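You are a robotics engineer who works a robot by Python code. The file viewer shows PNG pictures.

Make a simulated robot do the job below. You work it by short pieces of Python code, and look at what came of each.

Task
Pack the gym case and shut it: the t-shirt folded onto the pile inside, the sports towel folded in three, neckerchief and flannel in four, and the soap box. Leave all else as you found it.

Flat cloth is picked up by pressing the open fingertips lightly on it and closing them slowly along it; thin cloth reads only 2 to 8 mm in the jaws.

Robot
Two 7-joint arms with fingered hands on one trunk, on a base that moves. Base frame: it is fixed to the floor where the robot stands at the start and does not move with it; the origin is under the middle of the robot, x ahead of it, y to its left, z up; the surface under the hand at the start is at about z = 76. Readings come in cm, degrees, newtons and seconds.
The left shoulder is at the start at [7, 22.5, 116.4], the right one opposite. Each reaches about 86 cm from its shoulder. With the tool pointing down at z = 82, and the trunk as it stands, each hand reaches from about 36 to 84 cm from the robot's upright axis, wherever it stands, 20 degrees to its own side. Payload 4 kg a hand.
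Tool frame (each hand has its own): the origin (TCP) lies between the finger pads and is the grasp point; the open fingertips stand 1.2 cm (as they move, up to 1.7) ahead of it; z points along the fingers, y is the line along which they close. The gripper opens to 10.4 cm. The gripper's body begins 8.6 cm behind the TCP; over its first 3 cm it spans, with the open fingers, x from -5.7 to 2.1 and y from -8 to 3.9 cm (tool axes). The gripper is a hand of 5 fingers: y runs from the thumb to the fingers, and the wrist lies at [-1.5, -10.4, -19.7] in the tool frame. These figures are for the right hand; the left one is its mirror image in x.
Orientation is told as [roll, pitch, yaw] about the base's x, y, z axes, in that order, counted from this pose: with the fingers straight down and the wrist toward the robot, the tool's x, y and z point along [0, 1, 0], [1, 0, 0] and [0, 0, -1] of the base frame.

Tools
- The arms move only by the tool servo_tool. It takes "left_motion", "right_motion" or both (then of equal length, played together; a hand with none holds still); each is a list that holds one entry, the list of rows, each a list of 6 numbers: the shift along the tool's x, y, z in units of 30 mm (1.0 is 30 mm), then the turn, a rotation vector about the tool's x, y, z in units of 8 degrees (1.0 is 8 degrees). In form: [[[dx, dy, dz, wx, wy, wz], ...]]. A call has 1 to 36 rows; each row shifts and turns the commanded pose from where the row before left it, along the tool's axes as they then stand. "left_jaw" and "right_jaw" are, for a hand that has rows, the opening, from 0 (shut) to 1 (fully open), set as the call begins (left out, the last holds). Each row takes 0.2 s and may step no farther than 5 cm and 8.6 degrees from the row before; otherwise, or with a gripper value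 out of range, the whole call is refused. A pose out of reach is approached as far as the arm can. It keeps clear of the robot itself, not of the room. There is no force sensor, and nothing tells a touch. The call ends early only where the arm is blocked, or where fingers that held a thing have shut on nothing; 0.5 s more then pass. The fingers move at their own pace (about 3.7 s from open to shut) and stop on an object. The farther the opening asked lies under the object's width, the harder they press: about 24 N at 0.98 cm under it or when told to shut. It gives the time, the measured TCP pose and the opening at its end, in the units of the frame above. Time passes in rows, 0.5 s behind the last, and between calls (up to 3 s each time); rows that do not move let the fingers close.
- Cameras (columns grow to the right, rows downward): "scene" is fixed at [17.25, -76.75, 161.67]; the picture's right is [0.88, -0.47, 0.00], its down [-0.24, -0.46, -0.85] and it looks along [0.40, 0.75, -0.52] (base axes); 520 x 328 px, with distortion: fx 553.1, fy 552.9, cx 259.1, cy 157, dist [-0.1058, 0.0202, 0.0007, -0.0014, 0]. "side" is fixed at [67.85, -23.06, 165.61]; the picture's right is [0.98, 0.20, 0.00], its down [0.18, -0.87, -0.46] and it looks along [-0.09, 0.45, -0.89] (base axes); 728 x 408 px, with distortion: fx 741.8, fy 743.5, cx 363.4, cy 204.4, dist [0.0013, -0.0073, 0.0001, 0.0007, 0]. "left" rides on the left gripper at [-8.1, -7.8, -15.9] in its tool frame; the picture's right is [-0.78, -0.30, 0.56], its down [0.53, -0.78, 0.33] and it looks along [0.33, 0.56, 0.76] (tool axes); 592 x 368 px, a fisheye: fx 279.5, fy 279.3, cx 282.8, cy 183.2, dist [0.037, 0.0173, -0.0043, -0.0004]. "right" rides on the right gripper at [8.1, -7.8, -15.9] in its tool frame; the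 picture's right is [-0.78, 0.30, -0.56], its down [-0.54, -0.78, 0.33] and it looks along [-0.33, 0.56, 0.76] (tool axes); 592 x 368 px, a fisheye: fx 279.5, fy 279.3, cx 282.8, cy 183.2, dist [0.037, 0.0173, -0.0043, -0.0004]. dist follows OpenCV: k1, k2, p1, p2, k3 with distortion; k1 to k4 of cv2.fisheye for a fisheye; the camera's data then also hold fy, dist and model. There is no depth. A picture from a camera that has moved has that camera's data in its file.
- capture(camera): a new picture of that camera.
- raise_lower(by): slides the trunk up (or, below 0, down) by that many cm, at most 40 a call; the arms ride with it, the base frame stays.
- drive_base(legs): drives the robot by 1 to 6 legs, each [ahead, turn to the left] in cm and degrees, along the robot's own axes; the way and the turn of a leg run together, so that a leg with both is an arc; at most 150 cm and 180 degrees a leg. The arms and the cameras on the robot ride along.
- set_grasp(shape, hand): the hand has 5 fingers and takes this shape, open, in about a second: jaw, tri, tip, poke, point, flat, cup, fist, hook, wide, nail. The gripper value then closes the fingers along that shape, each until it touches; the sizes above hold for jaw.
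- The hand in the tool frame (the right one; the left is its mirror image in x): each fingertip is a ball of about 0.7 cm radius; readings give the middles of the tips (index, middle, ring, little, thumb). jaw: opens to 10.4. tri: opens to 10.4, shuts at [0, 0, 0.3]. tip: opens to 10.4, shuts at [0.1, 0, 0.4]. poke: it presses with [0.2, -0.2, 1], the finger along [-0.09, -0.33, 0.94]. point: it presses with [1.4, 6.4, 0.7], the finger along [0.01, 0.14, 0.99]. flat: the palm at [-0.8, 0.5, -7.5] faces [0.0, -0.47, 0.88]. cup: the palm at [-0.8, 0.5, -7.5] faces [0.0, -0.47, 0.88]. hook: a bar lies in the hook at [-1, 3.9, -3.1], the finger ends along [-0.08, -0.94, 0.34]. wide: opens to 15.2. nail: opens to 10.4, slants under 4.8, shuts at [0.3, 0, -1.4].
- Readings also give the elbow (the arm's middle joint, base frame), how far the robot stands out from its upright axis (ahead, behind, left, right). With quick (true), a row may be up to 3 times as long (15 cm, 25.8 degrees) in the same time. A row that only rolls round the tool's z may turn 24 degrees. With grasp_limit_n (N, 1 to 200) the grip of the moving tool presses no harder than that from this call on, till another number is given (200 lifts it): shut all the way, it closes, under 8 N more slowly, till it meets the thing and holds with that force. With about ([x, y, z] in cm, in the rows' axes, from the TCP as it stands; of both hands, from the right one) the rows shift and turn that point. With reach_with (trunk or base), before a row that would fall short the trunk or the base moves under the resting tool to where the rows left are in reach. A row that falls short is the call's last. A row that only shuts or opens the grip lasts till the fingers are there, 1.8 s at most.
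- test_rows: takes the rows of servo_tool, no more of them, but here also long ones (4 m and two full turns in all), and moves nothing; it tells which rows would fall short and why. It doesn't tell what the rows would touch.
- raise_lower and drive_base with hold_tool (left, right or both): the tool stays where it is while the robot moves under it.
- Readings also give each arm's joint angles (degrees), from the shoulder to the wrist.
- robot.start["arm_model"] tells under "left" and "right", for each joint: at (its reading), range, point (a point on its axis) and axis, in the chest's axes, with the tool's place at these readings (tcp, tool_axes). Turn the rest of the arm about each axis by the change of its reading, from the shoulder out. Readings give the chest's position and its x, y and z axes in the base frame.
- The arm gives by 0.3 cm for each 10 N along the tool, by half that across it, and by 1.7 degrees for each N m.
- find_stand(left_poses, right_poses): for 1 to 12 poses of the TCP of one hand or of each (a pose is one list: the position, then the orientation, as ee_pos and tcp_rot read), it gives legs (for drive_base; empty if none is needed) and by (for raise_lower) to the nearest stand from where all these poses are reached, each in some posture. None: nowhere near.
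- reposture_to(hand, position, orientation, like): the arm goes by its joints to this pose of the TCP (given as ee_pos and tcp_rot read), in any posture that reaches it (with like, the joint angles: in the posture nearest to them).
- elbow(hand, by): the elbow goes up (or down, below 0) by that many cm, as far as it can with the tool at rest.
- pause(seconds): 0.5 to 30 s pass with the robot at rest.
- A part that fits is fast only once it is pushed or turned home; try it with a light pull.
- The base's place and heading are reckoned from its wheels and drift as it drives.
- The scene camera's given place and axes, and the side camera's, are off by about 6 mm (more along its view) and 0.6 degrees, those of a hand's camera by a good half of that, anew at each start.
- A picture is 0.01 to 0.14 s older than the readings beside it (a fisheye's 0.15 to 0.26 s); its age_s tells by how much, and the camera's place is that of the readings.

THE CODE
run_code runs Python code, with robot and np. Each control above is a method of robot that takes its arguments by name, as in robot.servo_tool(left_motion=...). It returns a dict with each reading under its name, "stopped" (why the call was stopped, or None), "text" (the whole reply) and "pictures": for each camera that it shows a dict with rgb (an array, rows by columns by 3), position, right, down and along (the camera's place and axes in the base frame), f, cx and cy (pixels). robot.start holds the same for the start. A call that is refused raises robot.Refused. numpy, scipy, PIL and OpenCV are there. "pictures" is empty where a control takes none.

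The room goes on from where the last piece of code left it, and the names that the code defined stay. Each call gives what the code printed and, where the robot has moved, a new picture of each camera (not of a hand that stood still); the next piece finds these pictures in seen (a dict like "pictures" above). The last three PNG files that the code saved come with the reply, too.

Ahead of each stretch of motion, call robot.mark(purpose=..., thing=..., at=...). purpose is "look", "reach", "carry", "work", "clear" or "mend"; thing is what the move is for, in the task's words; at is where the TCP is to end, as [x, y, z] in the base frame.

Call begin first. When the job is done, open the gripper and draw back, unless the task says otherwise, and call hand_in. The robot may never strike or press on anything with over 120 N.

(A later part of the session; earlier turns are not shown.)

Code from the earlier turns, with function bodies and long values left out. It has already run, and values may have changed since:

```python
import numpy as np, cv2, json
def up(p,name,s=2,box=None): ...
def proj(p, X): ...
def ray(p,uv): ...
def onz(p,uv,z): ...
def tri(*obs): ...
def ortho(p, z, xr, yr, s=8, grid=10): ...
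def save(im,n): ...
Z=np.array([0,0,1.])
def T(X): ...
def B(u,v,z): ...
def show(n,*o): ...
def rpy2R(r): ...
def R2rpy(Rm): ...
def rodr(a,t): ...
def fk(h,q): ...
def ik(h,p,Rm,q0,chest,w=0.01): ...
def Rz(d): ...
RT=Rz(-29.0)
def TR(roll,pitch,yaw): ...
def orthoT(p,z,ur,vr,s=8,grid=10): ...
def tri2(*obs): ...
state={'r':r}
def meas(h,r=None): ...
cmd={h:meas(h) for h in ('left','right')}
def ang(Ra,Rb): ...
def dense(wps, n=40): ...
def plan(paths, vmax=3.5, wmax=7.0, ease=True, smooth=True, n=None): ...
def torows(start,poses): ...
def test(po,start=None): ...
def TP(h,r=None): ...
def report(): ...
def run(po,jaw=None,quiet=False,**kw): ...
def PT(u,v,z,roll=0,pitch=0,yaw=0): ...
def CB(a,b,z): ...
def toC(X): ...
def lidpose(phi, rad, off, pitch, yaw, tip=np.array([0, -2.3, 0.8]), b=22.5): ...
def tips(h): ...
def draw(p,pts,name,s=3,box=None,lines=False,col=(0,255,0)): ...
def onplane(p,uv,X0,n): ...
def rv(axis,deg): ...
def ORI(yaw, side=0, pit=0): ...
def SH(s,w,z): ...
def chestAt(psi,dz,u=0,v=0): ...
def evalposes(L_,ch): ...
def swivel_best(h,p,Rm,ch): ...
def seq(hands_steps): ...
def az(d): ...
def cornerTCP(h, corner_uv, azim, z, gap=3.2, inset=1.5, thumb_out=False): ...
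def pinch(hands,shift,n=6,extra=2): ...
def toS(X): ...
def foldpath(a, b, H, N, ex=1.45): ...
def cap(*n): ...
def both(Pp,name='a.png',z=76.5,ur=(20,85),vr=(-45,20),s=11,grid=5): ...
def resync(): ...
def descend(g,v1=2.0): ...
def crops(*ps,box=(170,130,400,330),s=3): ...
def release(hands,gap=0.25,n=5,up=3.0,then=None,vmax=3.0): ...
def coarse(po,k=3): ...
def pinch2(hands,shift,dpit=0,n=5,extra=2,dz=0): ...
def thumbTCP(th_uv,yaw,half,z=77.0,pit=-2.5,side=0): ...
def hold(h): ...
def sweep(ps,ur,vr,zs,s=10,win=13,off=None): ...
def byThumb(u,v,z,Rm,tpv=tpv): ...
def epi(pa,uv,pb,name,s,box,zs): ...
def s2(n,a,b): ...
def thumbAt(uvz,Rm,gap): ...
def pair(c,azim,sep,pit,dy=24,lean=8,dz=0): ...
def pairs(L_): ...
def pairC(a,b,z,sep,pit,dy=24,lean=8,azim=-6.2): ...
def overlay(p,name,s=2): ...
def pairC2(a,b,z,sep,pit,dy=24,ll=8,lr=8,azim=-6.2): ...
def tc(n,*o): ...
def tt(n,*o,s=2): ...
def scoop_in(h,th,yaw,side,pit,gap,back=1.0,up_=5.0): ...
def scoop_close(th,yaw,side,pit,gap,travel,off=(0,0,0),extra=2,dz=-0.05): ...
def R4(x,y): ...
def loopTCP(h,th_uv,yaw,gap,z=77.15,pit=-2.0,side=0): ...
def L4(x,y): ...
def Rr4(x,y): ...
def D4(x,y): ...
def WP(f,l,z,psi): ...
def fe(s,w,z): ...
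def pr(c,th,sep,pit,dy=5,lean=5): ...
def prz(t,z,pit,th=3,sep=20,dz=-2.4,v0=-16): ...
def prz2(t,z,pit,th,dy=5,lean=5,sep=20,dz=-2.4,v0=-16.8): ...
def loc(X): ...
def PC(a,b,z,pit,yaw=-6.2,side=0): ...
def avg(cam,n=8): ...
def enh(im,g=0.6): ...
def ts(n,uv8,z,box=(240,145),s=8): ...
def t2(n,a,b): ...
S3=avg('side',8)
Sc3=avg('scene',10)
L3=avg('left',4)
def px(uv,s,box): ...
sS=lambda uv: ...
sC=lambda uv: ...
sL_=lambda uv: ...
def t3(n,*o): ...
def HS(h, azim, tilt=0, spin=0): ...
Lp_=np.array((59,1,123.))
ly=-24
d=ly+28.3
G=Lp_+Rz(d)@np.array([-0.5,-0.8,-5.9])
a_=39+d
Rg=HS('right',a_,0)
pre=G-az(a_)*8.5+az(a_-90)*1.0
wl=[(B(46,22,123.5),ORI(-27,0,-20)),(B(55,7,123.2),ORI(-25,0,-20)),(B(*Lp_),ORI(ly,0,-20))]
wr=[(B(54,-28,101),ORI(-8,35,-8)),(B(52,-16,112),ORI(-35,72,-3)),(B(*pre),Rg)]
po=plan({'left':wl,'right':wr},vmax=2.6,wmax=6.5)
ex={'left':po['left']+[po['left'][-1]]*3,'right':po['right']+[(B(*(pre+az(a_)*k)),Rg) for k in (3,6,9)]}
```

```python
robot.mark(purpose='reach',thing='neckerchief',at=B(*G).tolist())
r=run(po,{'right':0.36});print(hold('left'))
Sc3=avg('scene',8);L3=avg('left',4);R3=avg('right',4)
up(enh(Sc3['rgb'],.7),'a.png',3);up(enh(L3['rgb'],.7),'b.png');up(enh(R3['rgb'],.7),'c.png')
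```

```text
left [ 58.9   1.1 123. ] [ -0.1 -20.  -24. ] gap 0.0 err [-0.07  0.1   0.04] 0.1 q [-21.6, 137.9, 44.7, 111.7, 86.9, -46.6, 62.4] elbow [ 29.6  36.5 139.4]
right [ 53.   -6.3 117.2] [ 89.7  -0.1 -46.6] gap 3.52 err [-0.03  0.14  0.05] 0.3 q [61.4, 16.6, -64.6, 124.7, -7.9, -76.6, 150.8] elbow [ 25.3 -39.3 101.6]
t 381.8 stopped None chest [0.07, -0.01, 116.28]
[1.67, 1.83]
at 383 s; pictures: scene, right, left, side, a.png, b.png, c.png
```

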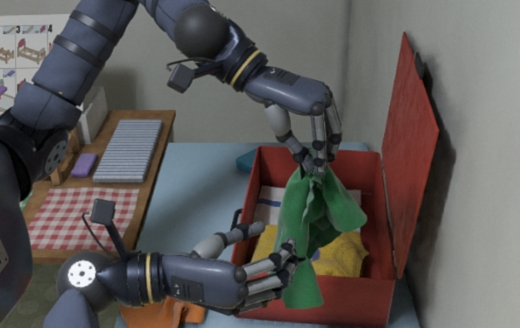

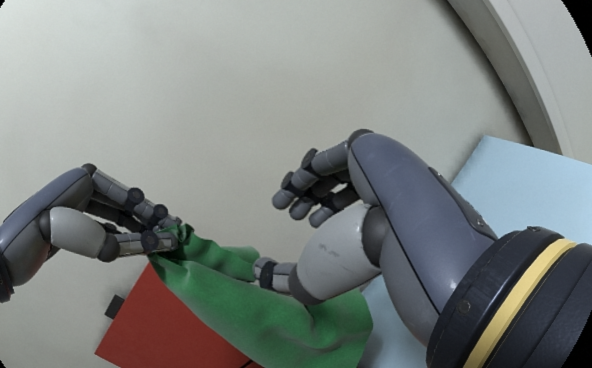

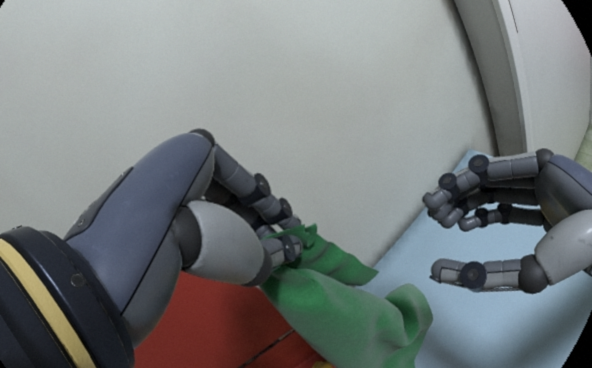

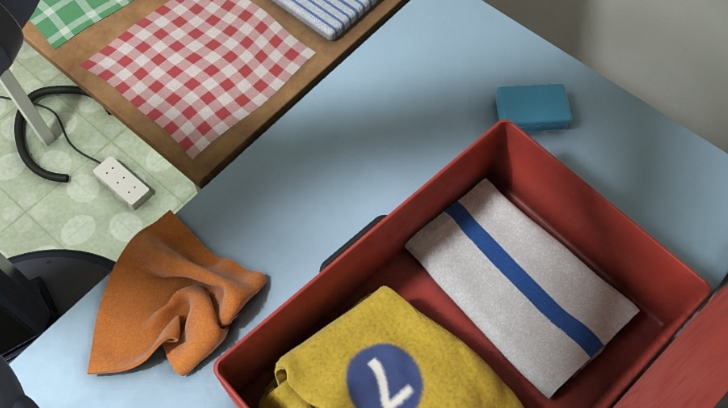

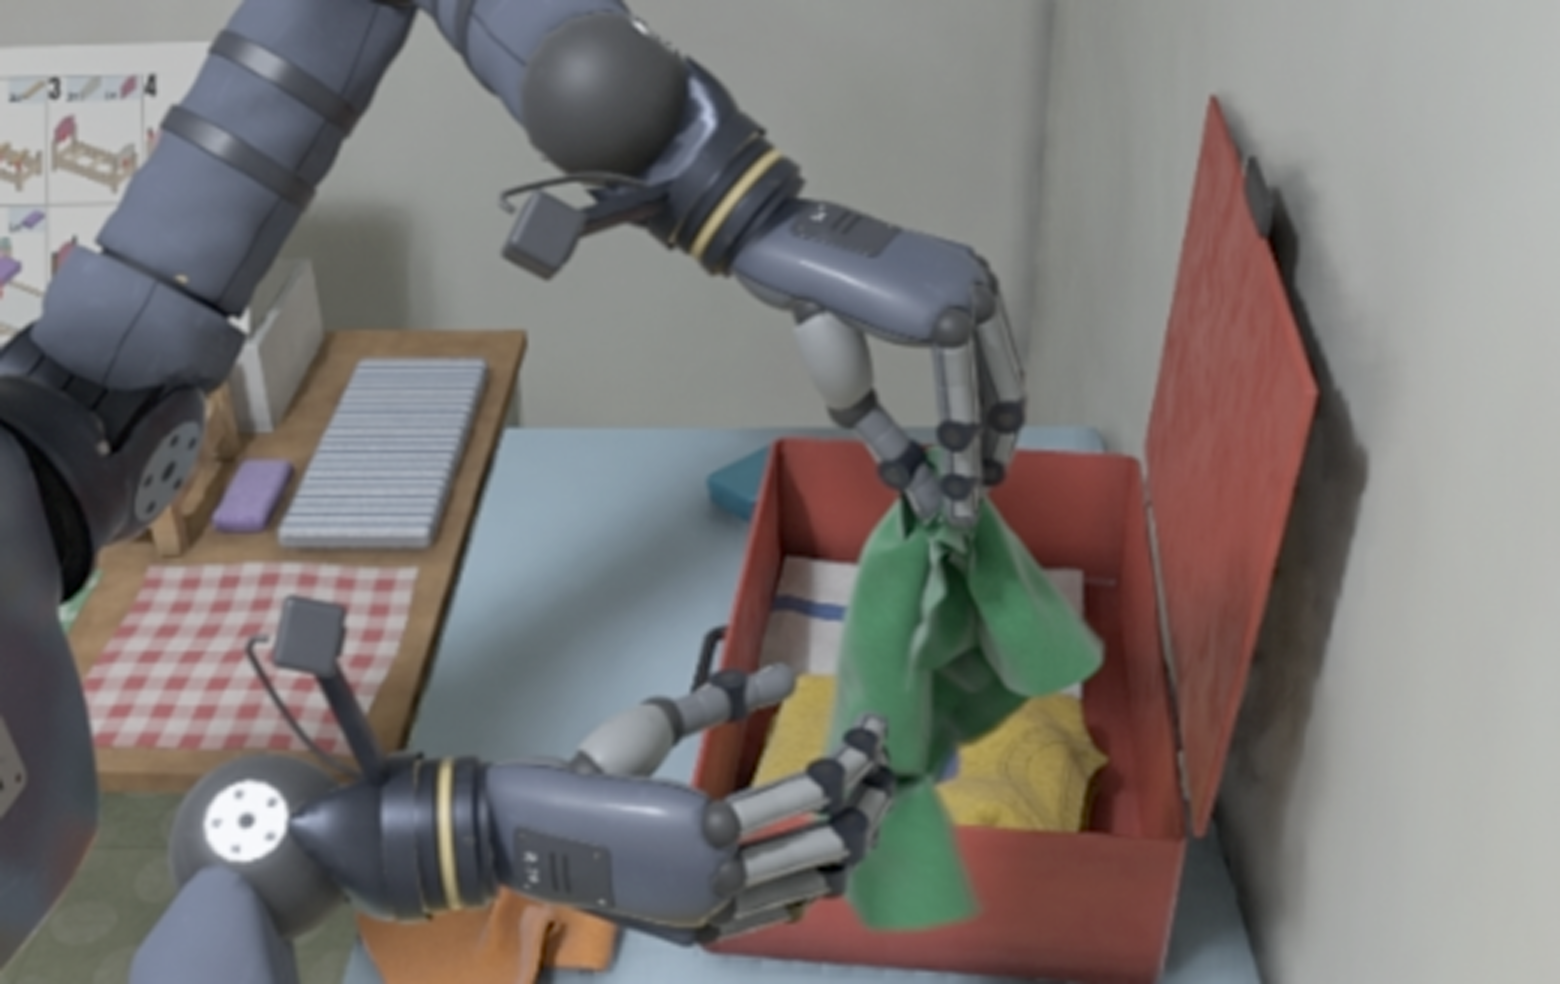

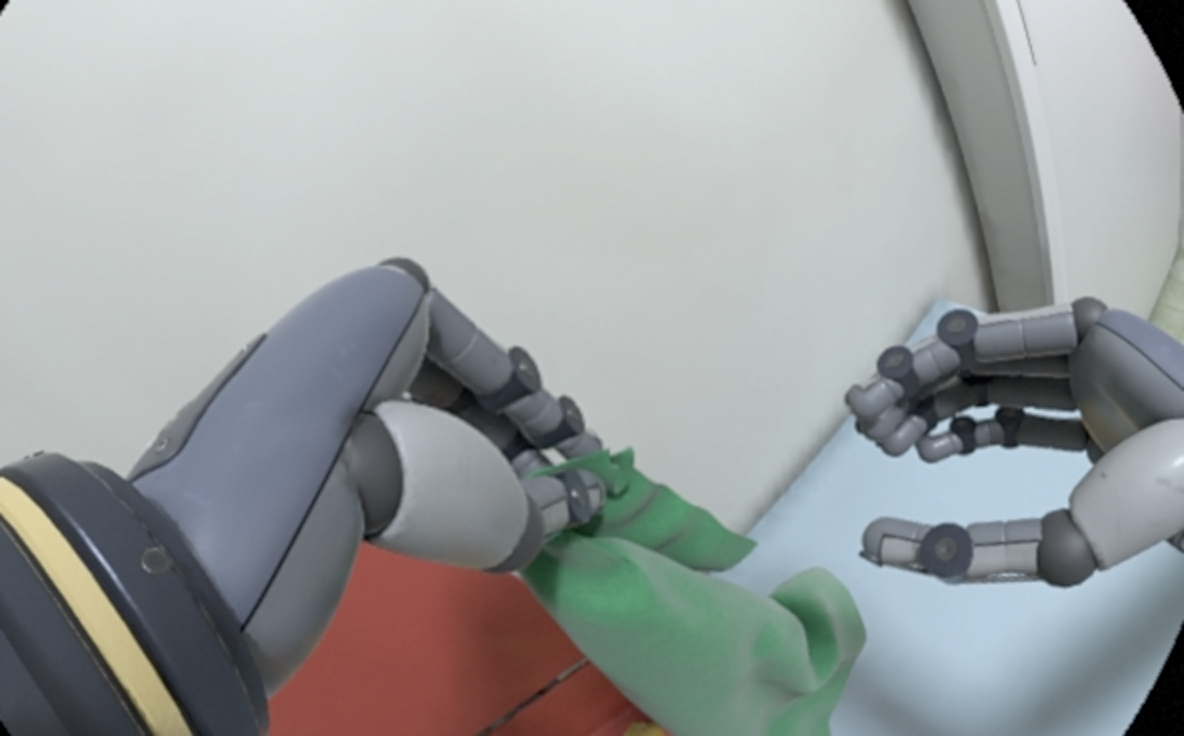

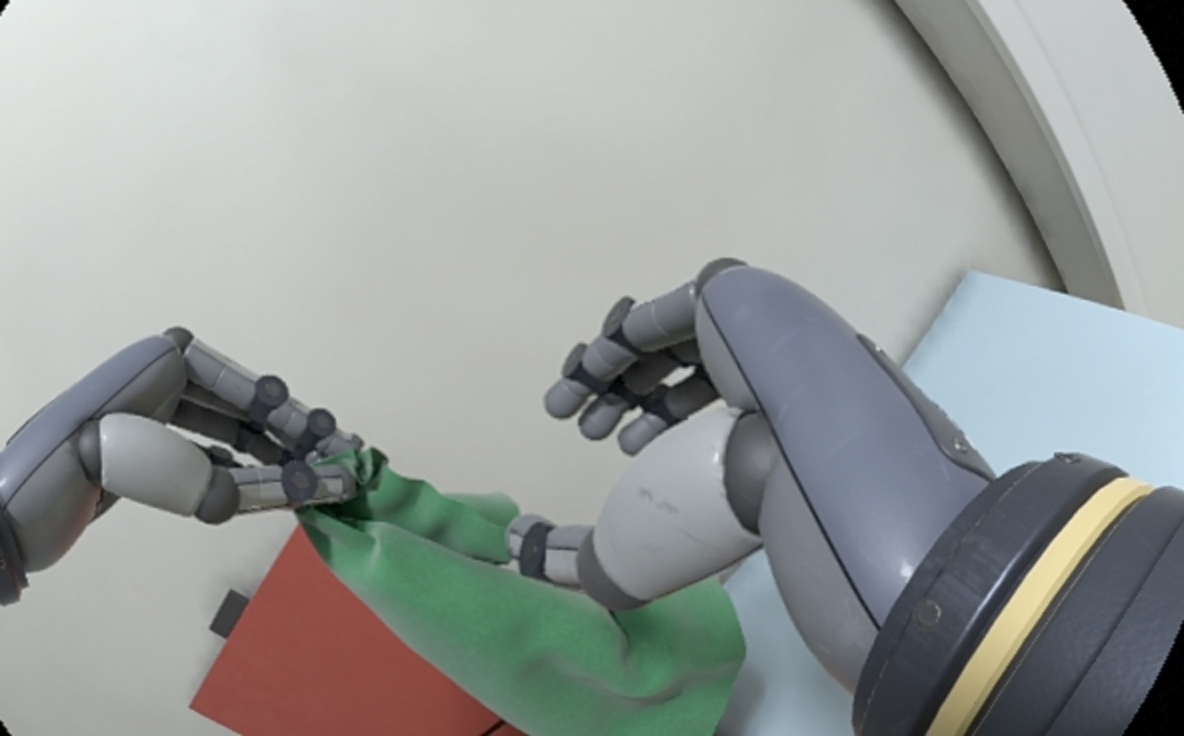

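```python
def dots(p,pts,box,s,name,g=0.6):
    im=enh(p['rgb'],g)[box[1]:box[3],box[0]:box[2]];im=cv2.resize(im,None,fx=s,fy=s,interpolation=cv2.INTER_CUBIC).copy()
    for X,c in pts:
        w=(np.array(proj(p,X)).ravel()-np.array(box[:2])+0.5)*s-0.5
        cv2.circle(im,(int(w[0]),int(w[1])),4,c,-1)
    save(im,name)
Lm=T(meas('left')[0])
rel=[(-2.4,-2.4,-7.8),(-1.8,-1.8,-4.6),(-0.8,-1.8,-3.1),(-1.5,-1.0,-7.6),(-0.9,-0.1,-8.6),(1.1,0.4,-7.9)]
pts=[(B(*(Lm+Rz(d)@np.array(x))),(255,0,0)) for x in rel]+[(B(*G),(0,0,255)),(B(*(G+az(a_+90)*1.6)),(255,255,0)),(B(*(G-az(a_+90)*3.5)),(0,255,255))]
dots(Sc3,pts,(265,150,380,300),8,'a.png');dots(L3,pts,(250,200,440,340),6,'b.png');dots(R3,pts,(140,200,330,340),6,'c.png')
```

```text
at 383 s; pictures: a.png, b.png, c.png
```

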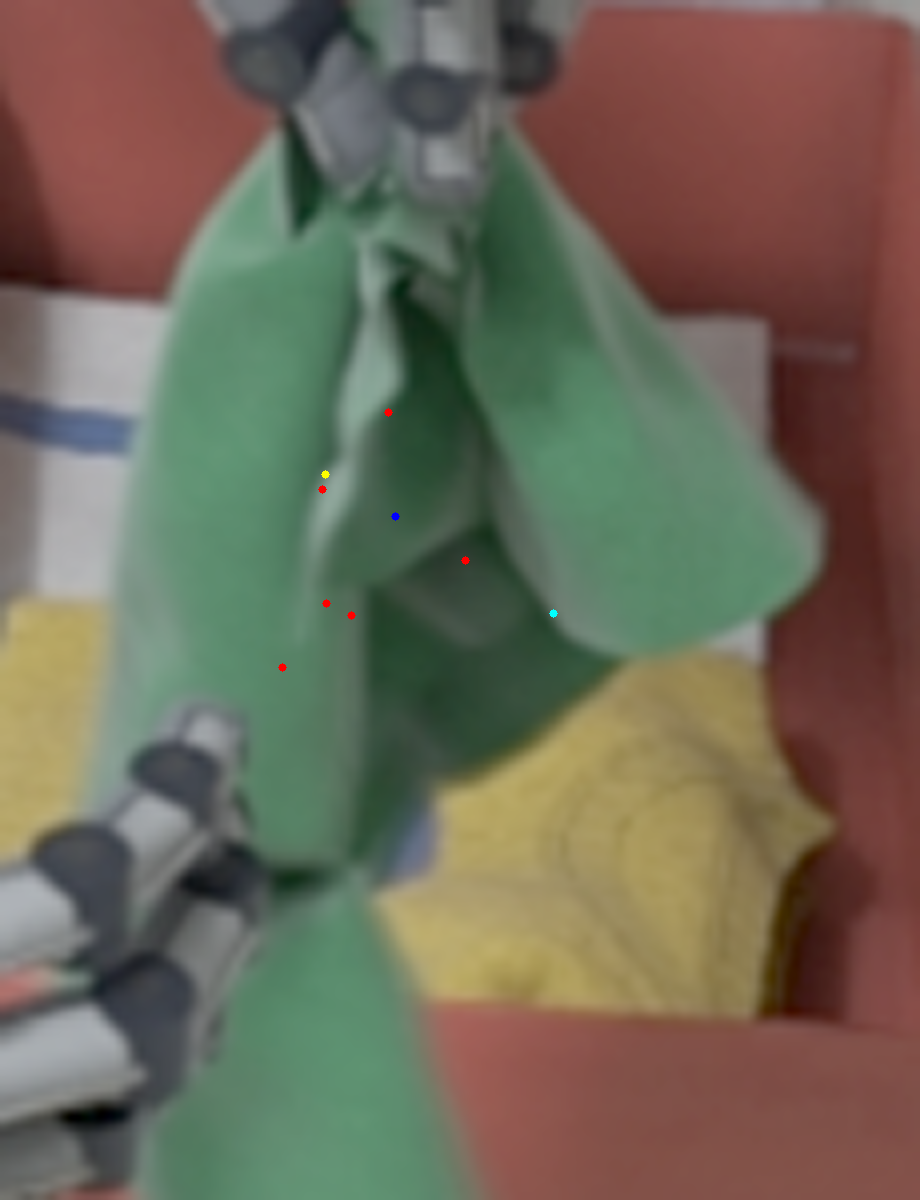

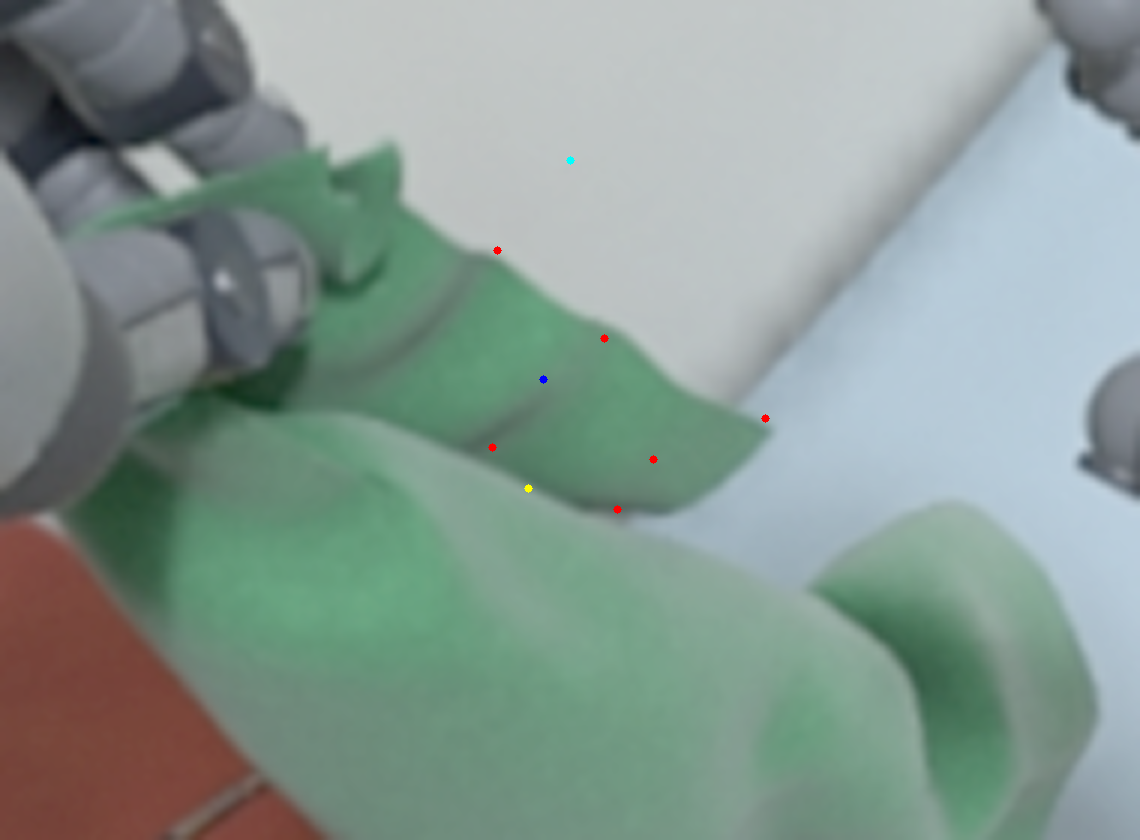

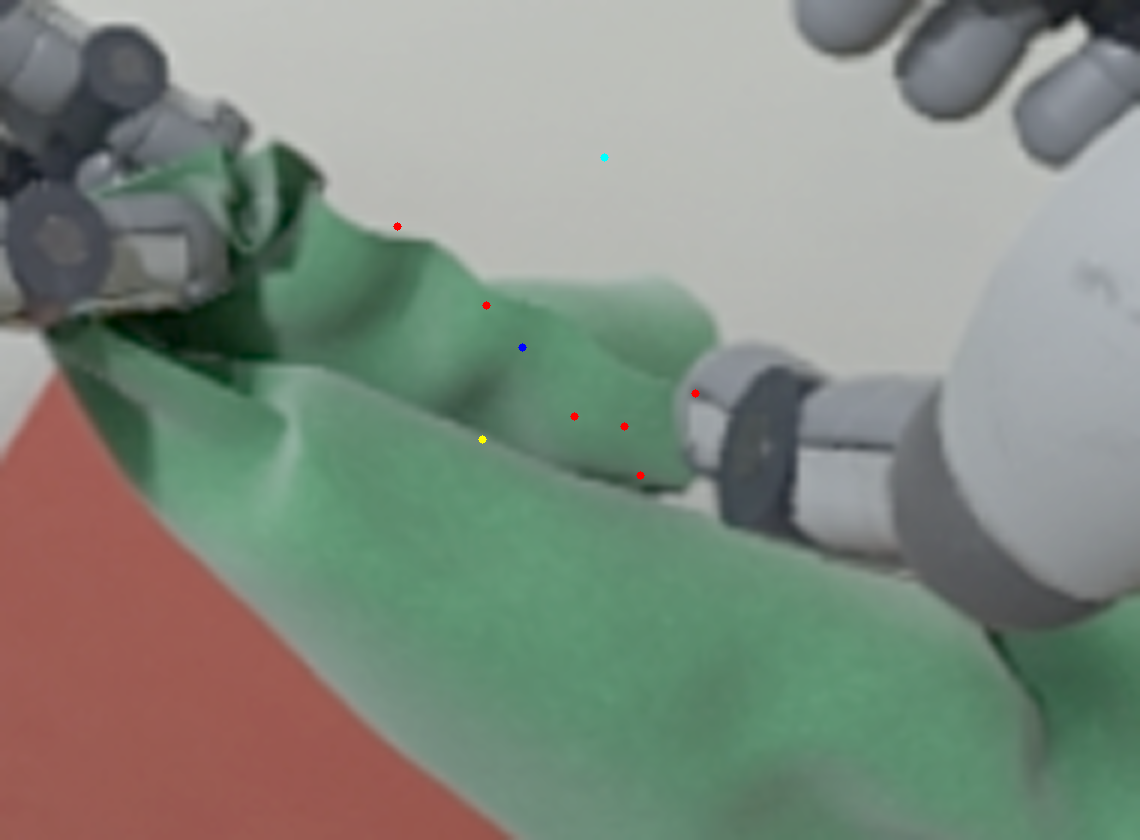

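```python
G2=G+az(a_)*0.7+Z*0.1
g1=(B(*(G2+az(a_-90)*0.7)),Rg)
po=plan({'right':[g1]},vmax=1.8)
robot.mark(purpose='reach',thing='neckerchief',at=g1[0].tolist())
r=run(po,quiet=True)
R4_=avg('right',3);L4_=avg('left',3)
up(enh(R4_['rgb']),'a.png',5,(180,150,400,340));up(enh(L4_['rgb']),'b.png',5,(240,170,460,340))
```

```text
at 386 s; pictures: scene, right, side, a.png, b.png
```

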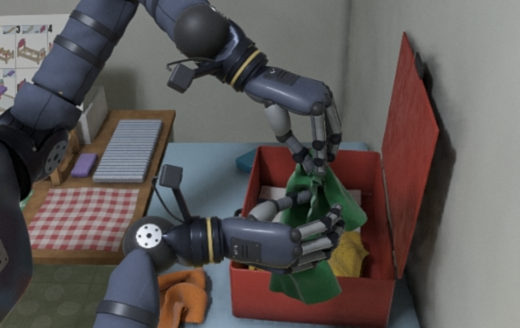

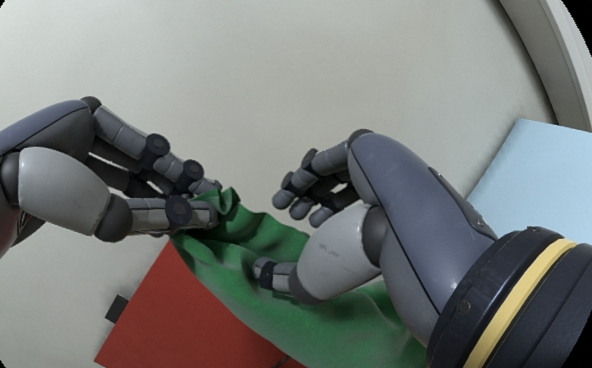

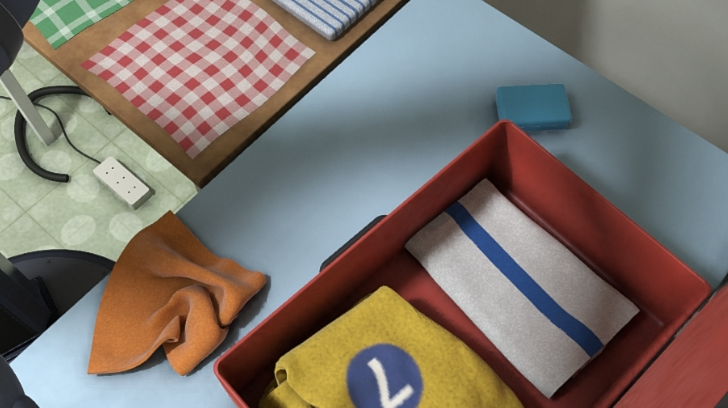

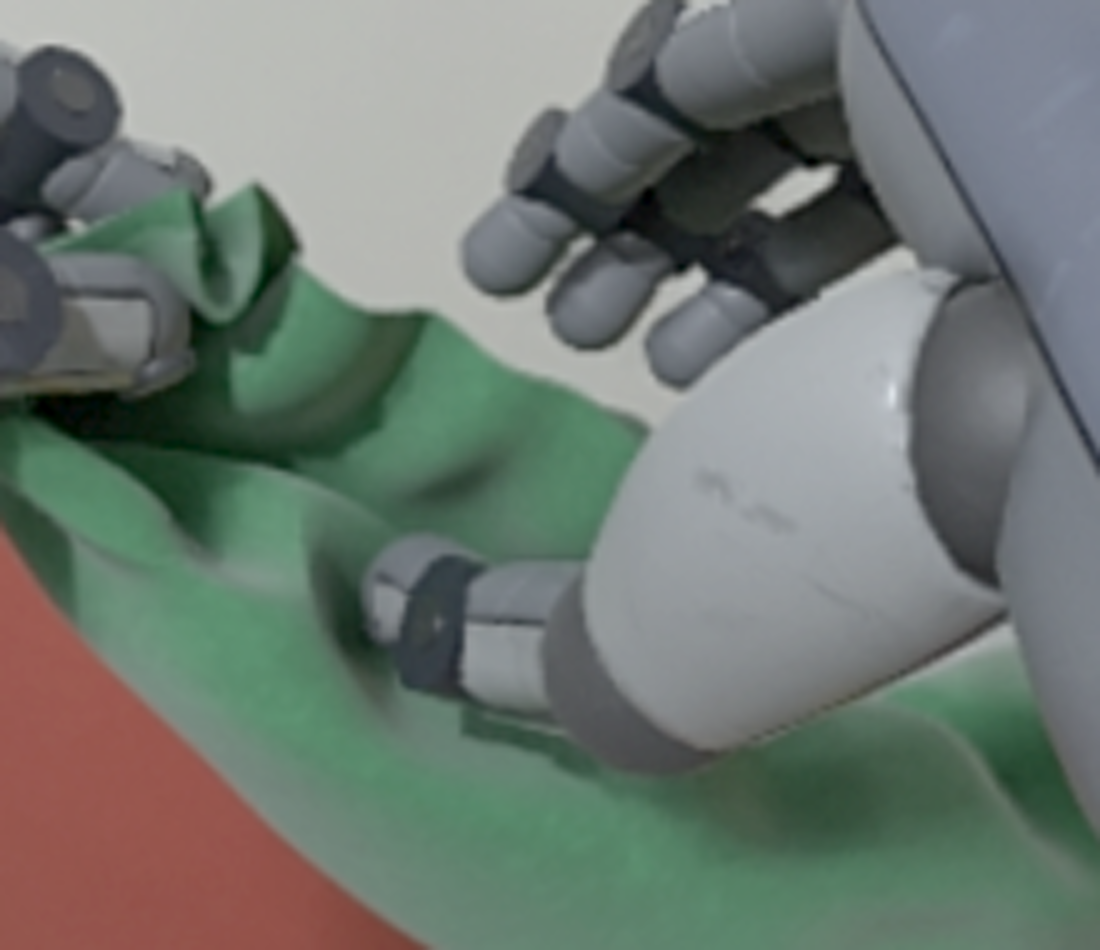

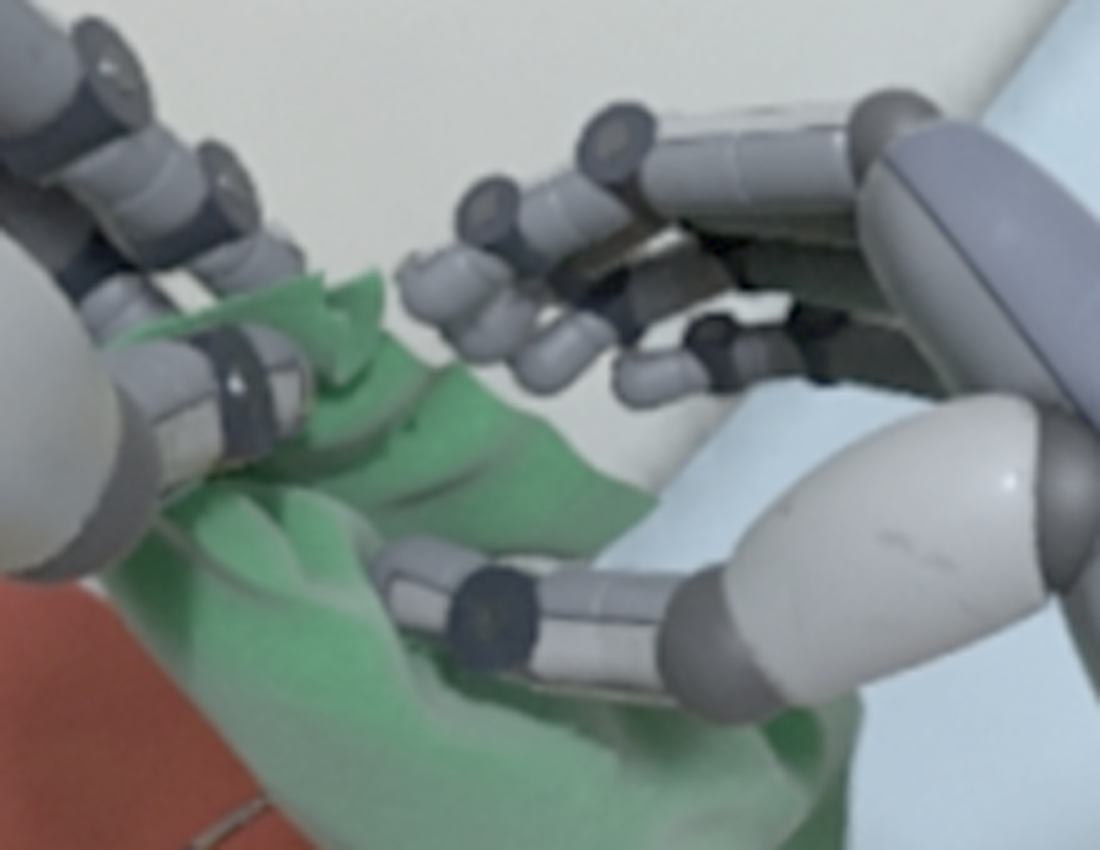

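```python
g2=(B(*(G2+az(a_-90)*0.4-az(a_)*0.3)),Rg)
po={'right':[(g1[0]+(g2[0]-g1[0])*k/3,Rg) for k in (1,2,3)]+[g2]*5}
robot.mark(purpose='work',thing='neckerchief',at=g2[0].tolist())
r=run(po,{'right':0.0});print(hold('right'),r['right_fingertips'])
R4_=avg('right',3);L4_=avg('left',3)
up(enh(R4_['rgb']),'a.png',5,(180,150,400,340));up(enh(L4_['rgb']),'b.png',5,(240,170,460,340))
```

```text
left [ 58.9   1.1 123.1] [ -0.1 -20.1 -24. ] gap 0.0 err [-0.14  0.08  0.08] 0.1 q [-21.5, 137.9, 44.6, 111.8, 86.8, -46.5, 62.5] elbow [ 29.6  36.5 139.4]
right [ 59.1   0.3 117.3] [ 89.8  -0.1 -46.5] gap 0.0 err [-0.03  0.16  0.09] 0.3 q [62.1, 2.4, -64.5, 106.6, -12.2, -71.1, 149.1] elbow [ 28.6 -31.8 101.6]
t 388.0 stopped None chest [0.03, -0.01, 116.31]
[1.08, 1.07] [[0.7, 0.26, 0.37], [-0.89, 0.1, 0.53], [-2.78, -0.08, -0.03], [-4.23, 0.21, -1.19], [-0.05, -0.52, 0.31]]
at 389 s; pictures: scene, right, side, a.png, b.png
```

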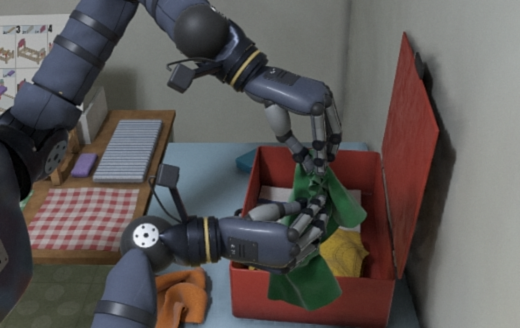

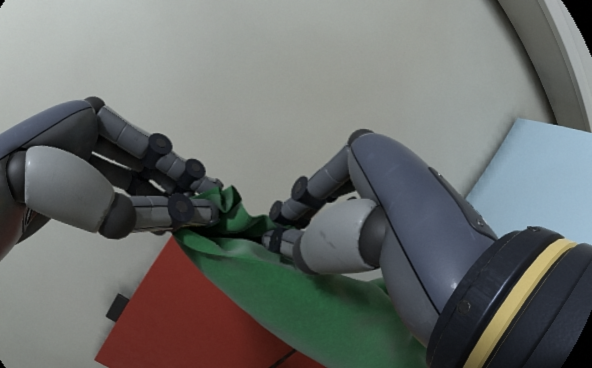

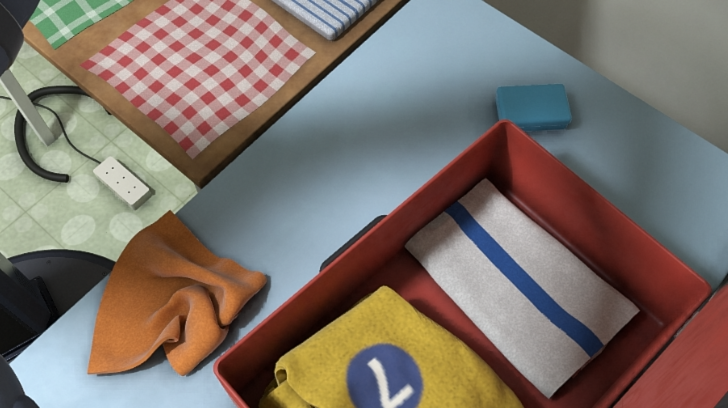

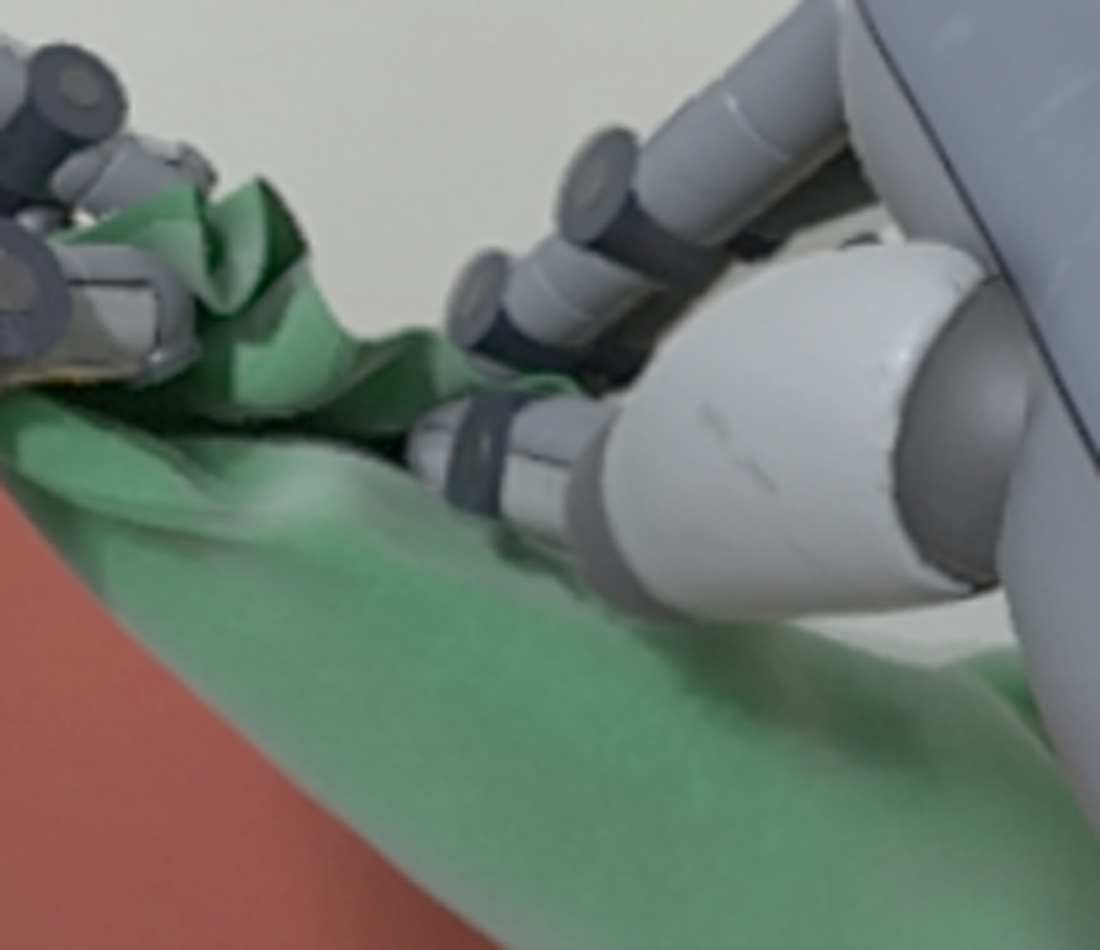

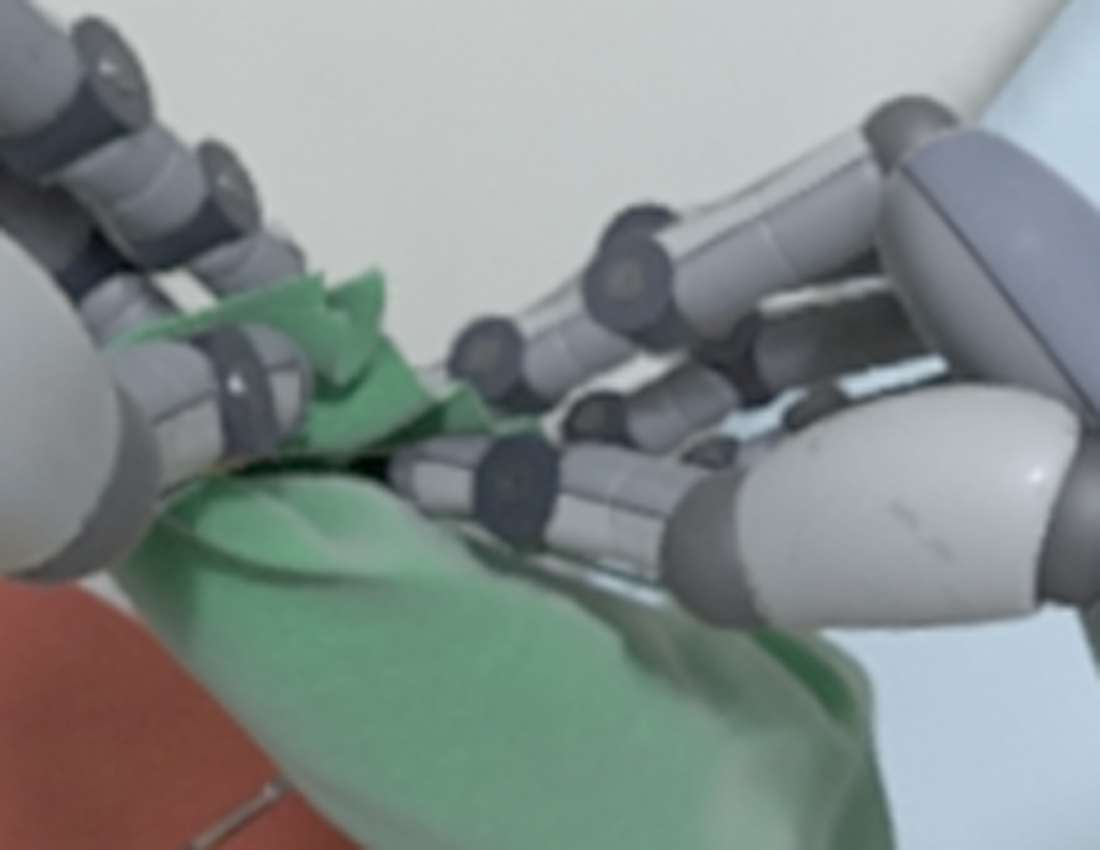

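```python
r=robot.capture(camera='right');print({k:r[k] for k in r if 'fingertips' in k or 'gripper' in k or 'open' in k});print(r['text'][:1500])
```

```text
{}
taken
at 390 s; pictures: none, as the robot has not moved
```

```python
r=robot.pause(seconds=0.5);state['r']=r;print(hold('right'),r['right_fingertips'],hold('left'),r['left_fingertips']);report()
up(enh(avg('scene',6)['rgb']),'a.png',8,(255,150,380,310))
```

```text
[0.99, 1.09] [[0.7, 0.26, 0.37], [-0.72, 0.25, 0.46], [-2.78, -0.08, -0.03], [-4.23, 0.21, -1.19], [0.06, -0.5, 0.32]] [1.67, 1.83] [[-0.64, 0.53, 0.51], [1.39, 0.17, 0.56], [2.85, 0.03, -0.03], [4.26, 0.2, -1.24], [0.0, -1.01, 0.36]]
left [ 58.9   1.1 123.1] [ -0.1 -20.1 -24. ] gap 0.0 err [-0.14  0.08  0.08] 0.1 q [-21.5, 137.9, 44.6, 111.8, 86.8, -46.5, 62.5] elbow [ 29.6  36.5 139.4]
right [ 59.1   0.3 117.3] [ 89.8  -0.1 -46.5] gap 0.0 err [-0.03  0.16  0.08] 0.3 q [62.1, 2.4, -64.4, 106.6, -12.1, -71.2, 149.1] elbow [ 28.6 -31.8 101.6]
t 390.3 stopped None chest [0.03, -0.01, 116.31]
at 390 s; pictures: scene, side, a.png
```

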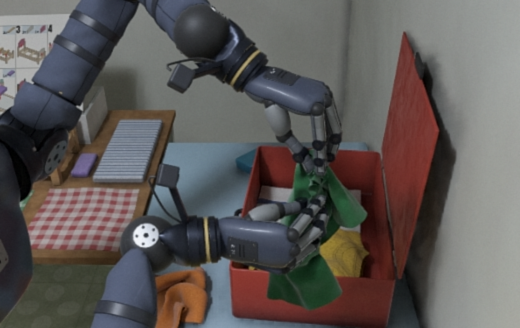

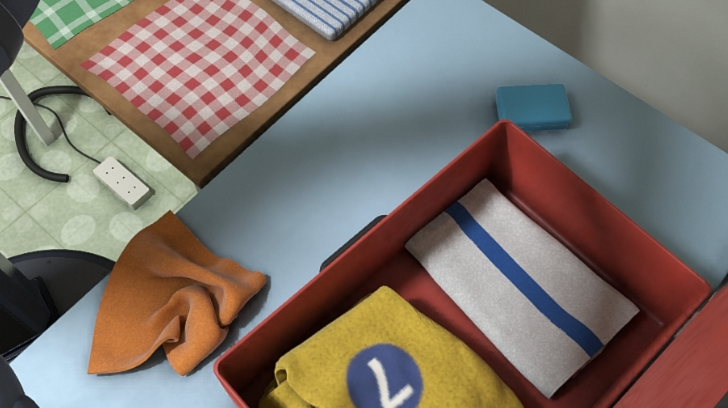

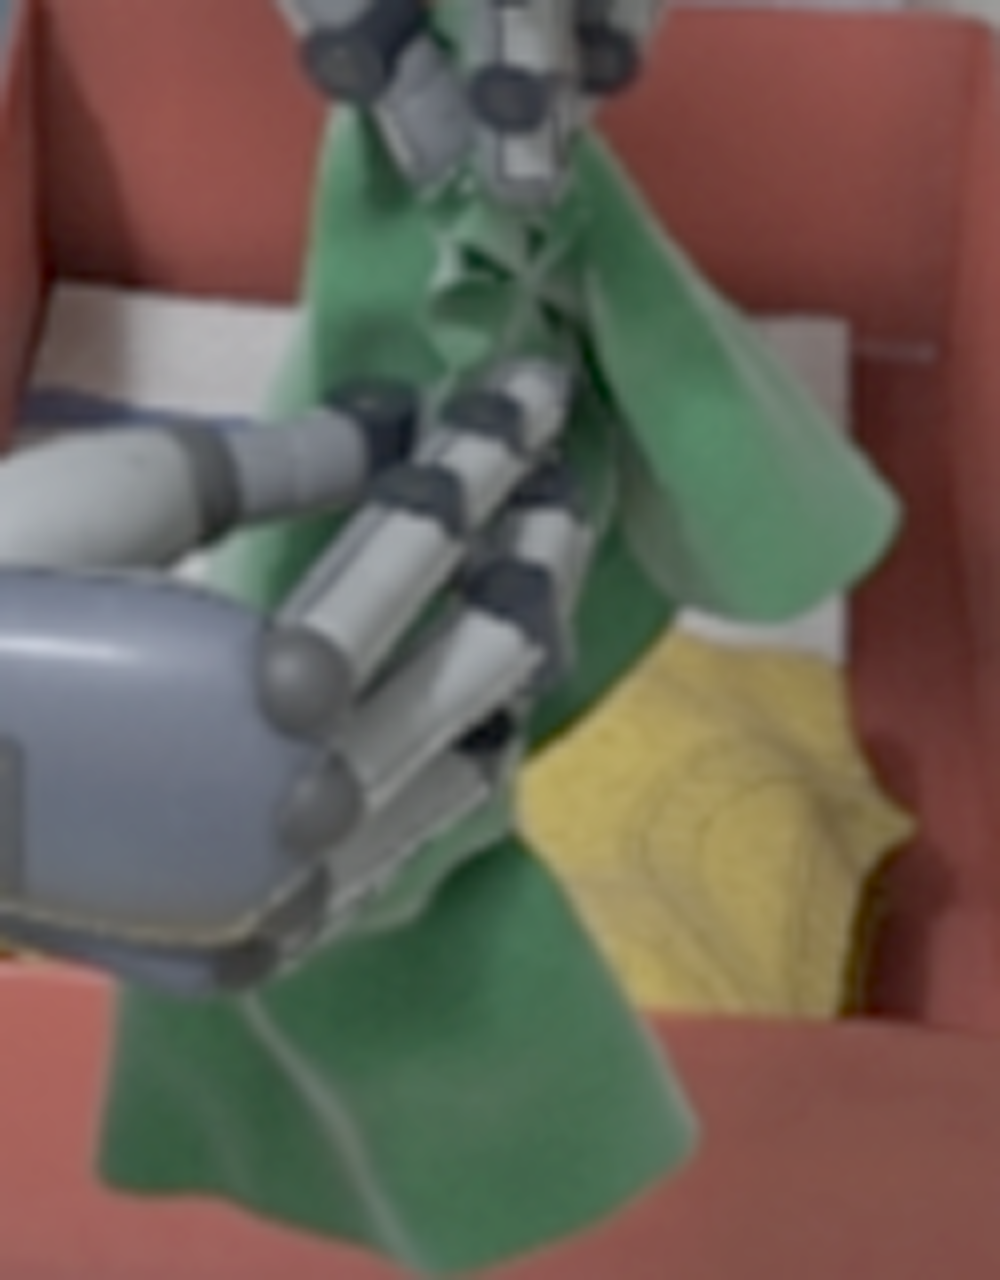

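```python
p,Rm=cmd['left']
Lw=[(B(57.5,4.5,125),ORI(-27,-3,-21)),(B(54,11,124),ORI(-30,-15,-20))]
po=plan({'left':Lw},vmax=2.2)
po={'left':[(p,Rm)]*5+po['left']}
print(test(po)[:30])
robot.mark(purpose='clear',thing='neckerchief',at=Lw[-1][0].tolist())
r=run(po,{'left':0.42});print(hold('right'),r['right_fingertips'])
Sc3=avg('scene',6);L3=avg('left',3);R3=avg('right',3)
up(enh(Sc3['rgb'],.7),'a.png',3);up(enh(L3['rgb'],.7),'b.png');up(enh(R3['rgb'],.7),'c.png')
```

```text
every row is in reach
left fin
left [ 53.9  11.2 124. ] [-16.  -19.6 -24.8] gap 4.43 err [-0.1   0.2   0.05] 0.4 q [-9.9, 108.0, 43.0, 117.9, 102.1, -52.8, 40.4] elbow [ 25.6  48.1 127.4]
right [ 59.1   0.3 117.3] [ 89.7  -0.1 -46.5] gap 0.0 err [-0.02  0.18  0.08] 0.4 q [62.1, 2.5, -64.5, 106.6, -12.1, -71.1, 149.1] elbow [ 28.6 -31.8 101.6]
t 394.2 stopped None chest [0.04, -0.0, 116.31]
[0.99, 1.09] [[0.7, 0.26, 0.37], [-0.72, 0.25, 0.46], [-2.78, -0.08, -0.03], [-4.23, 0.21, -1.19], [0.06, -0.5, 0.32]]
at 396 s; pictures: scene, left, side, a.png, b.png, c.png
```

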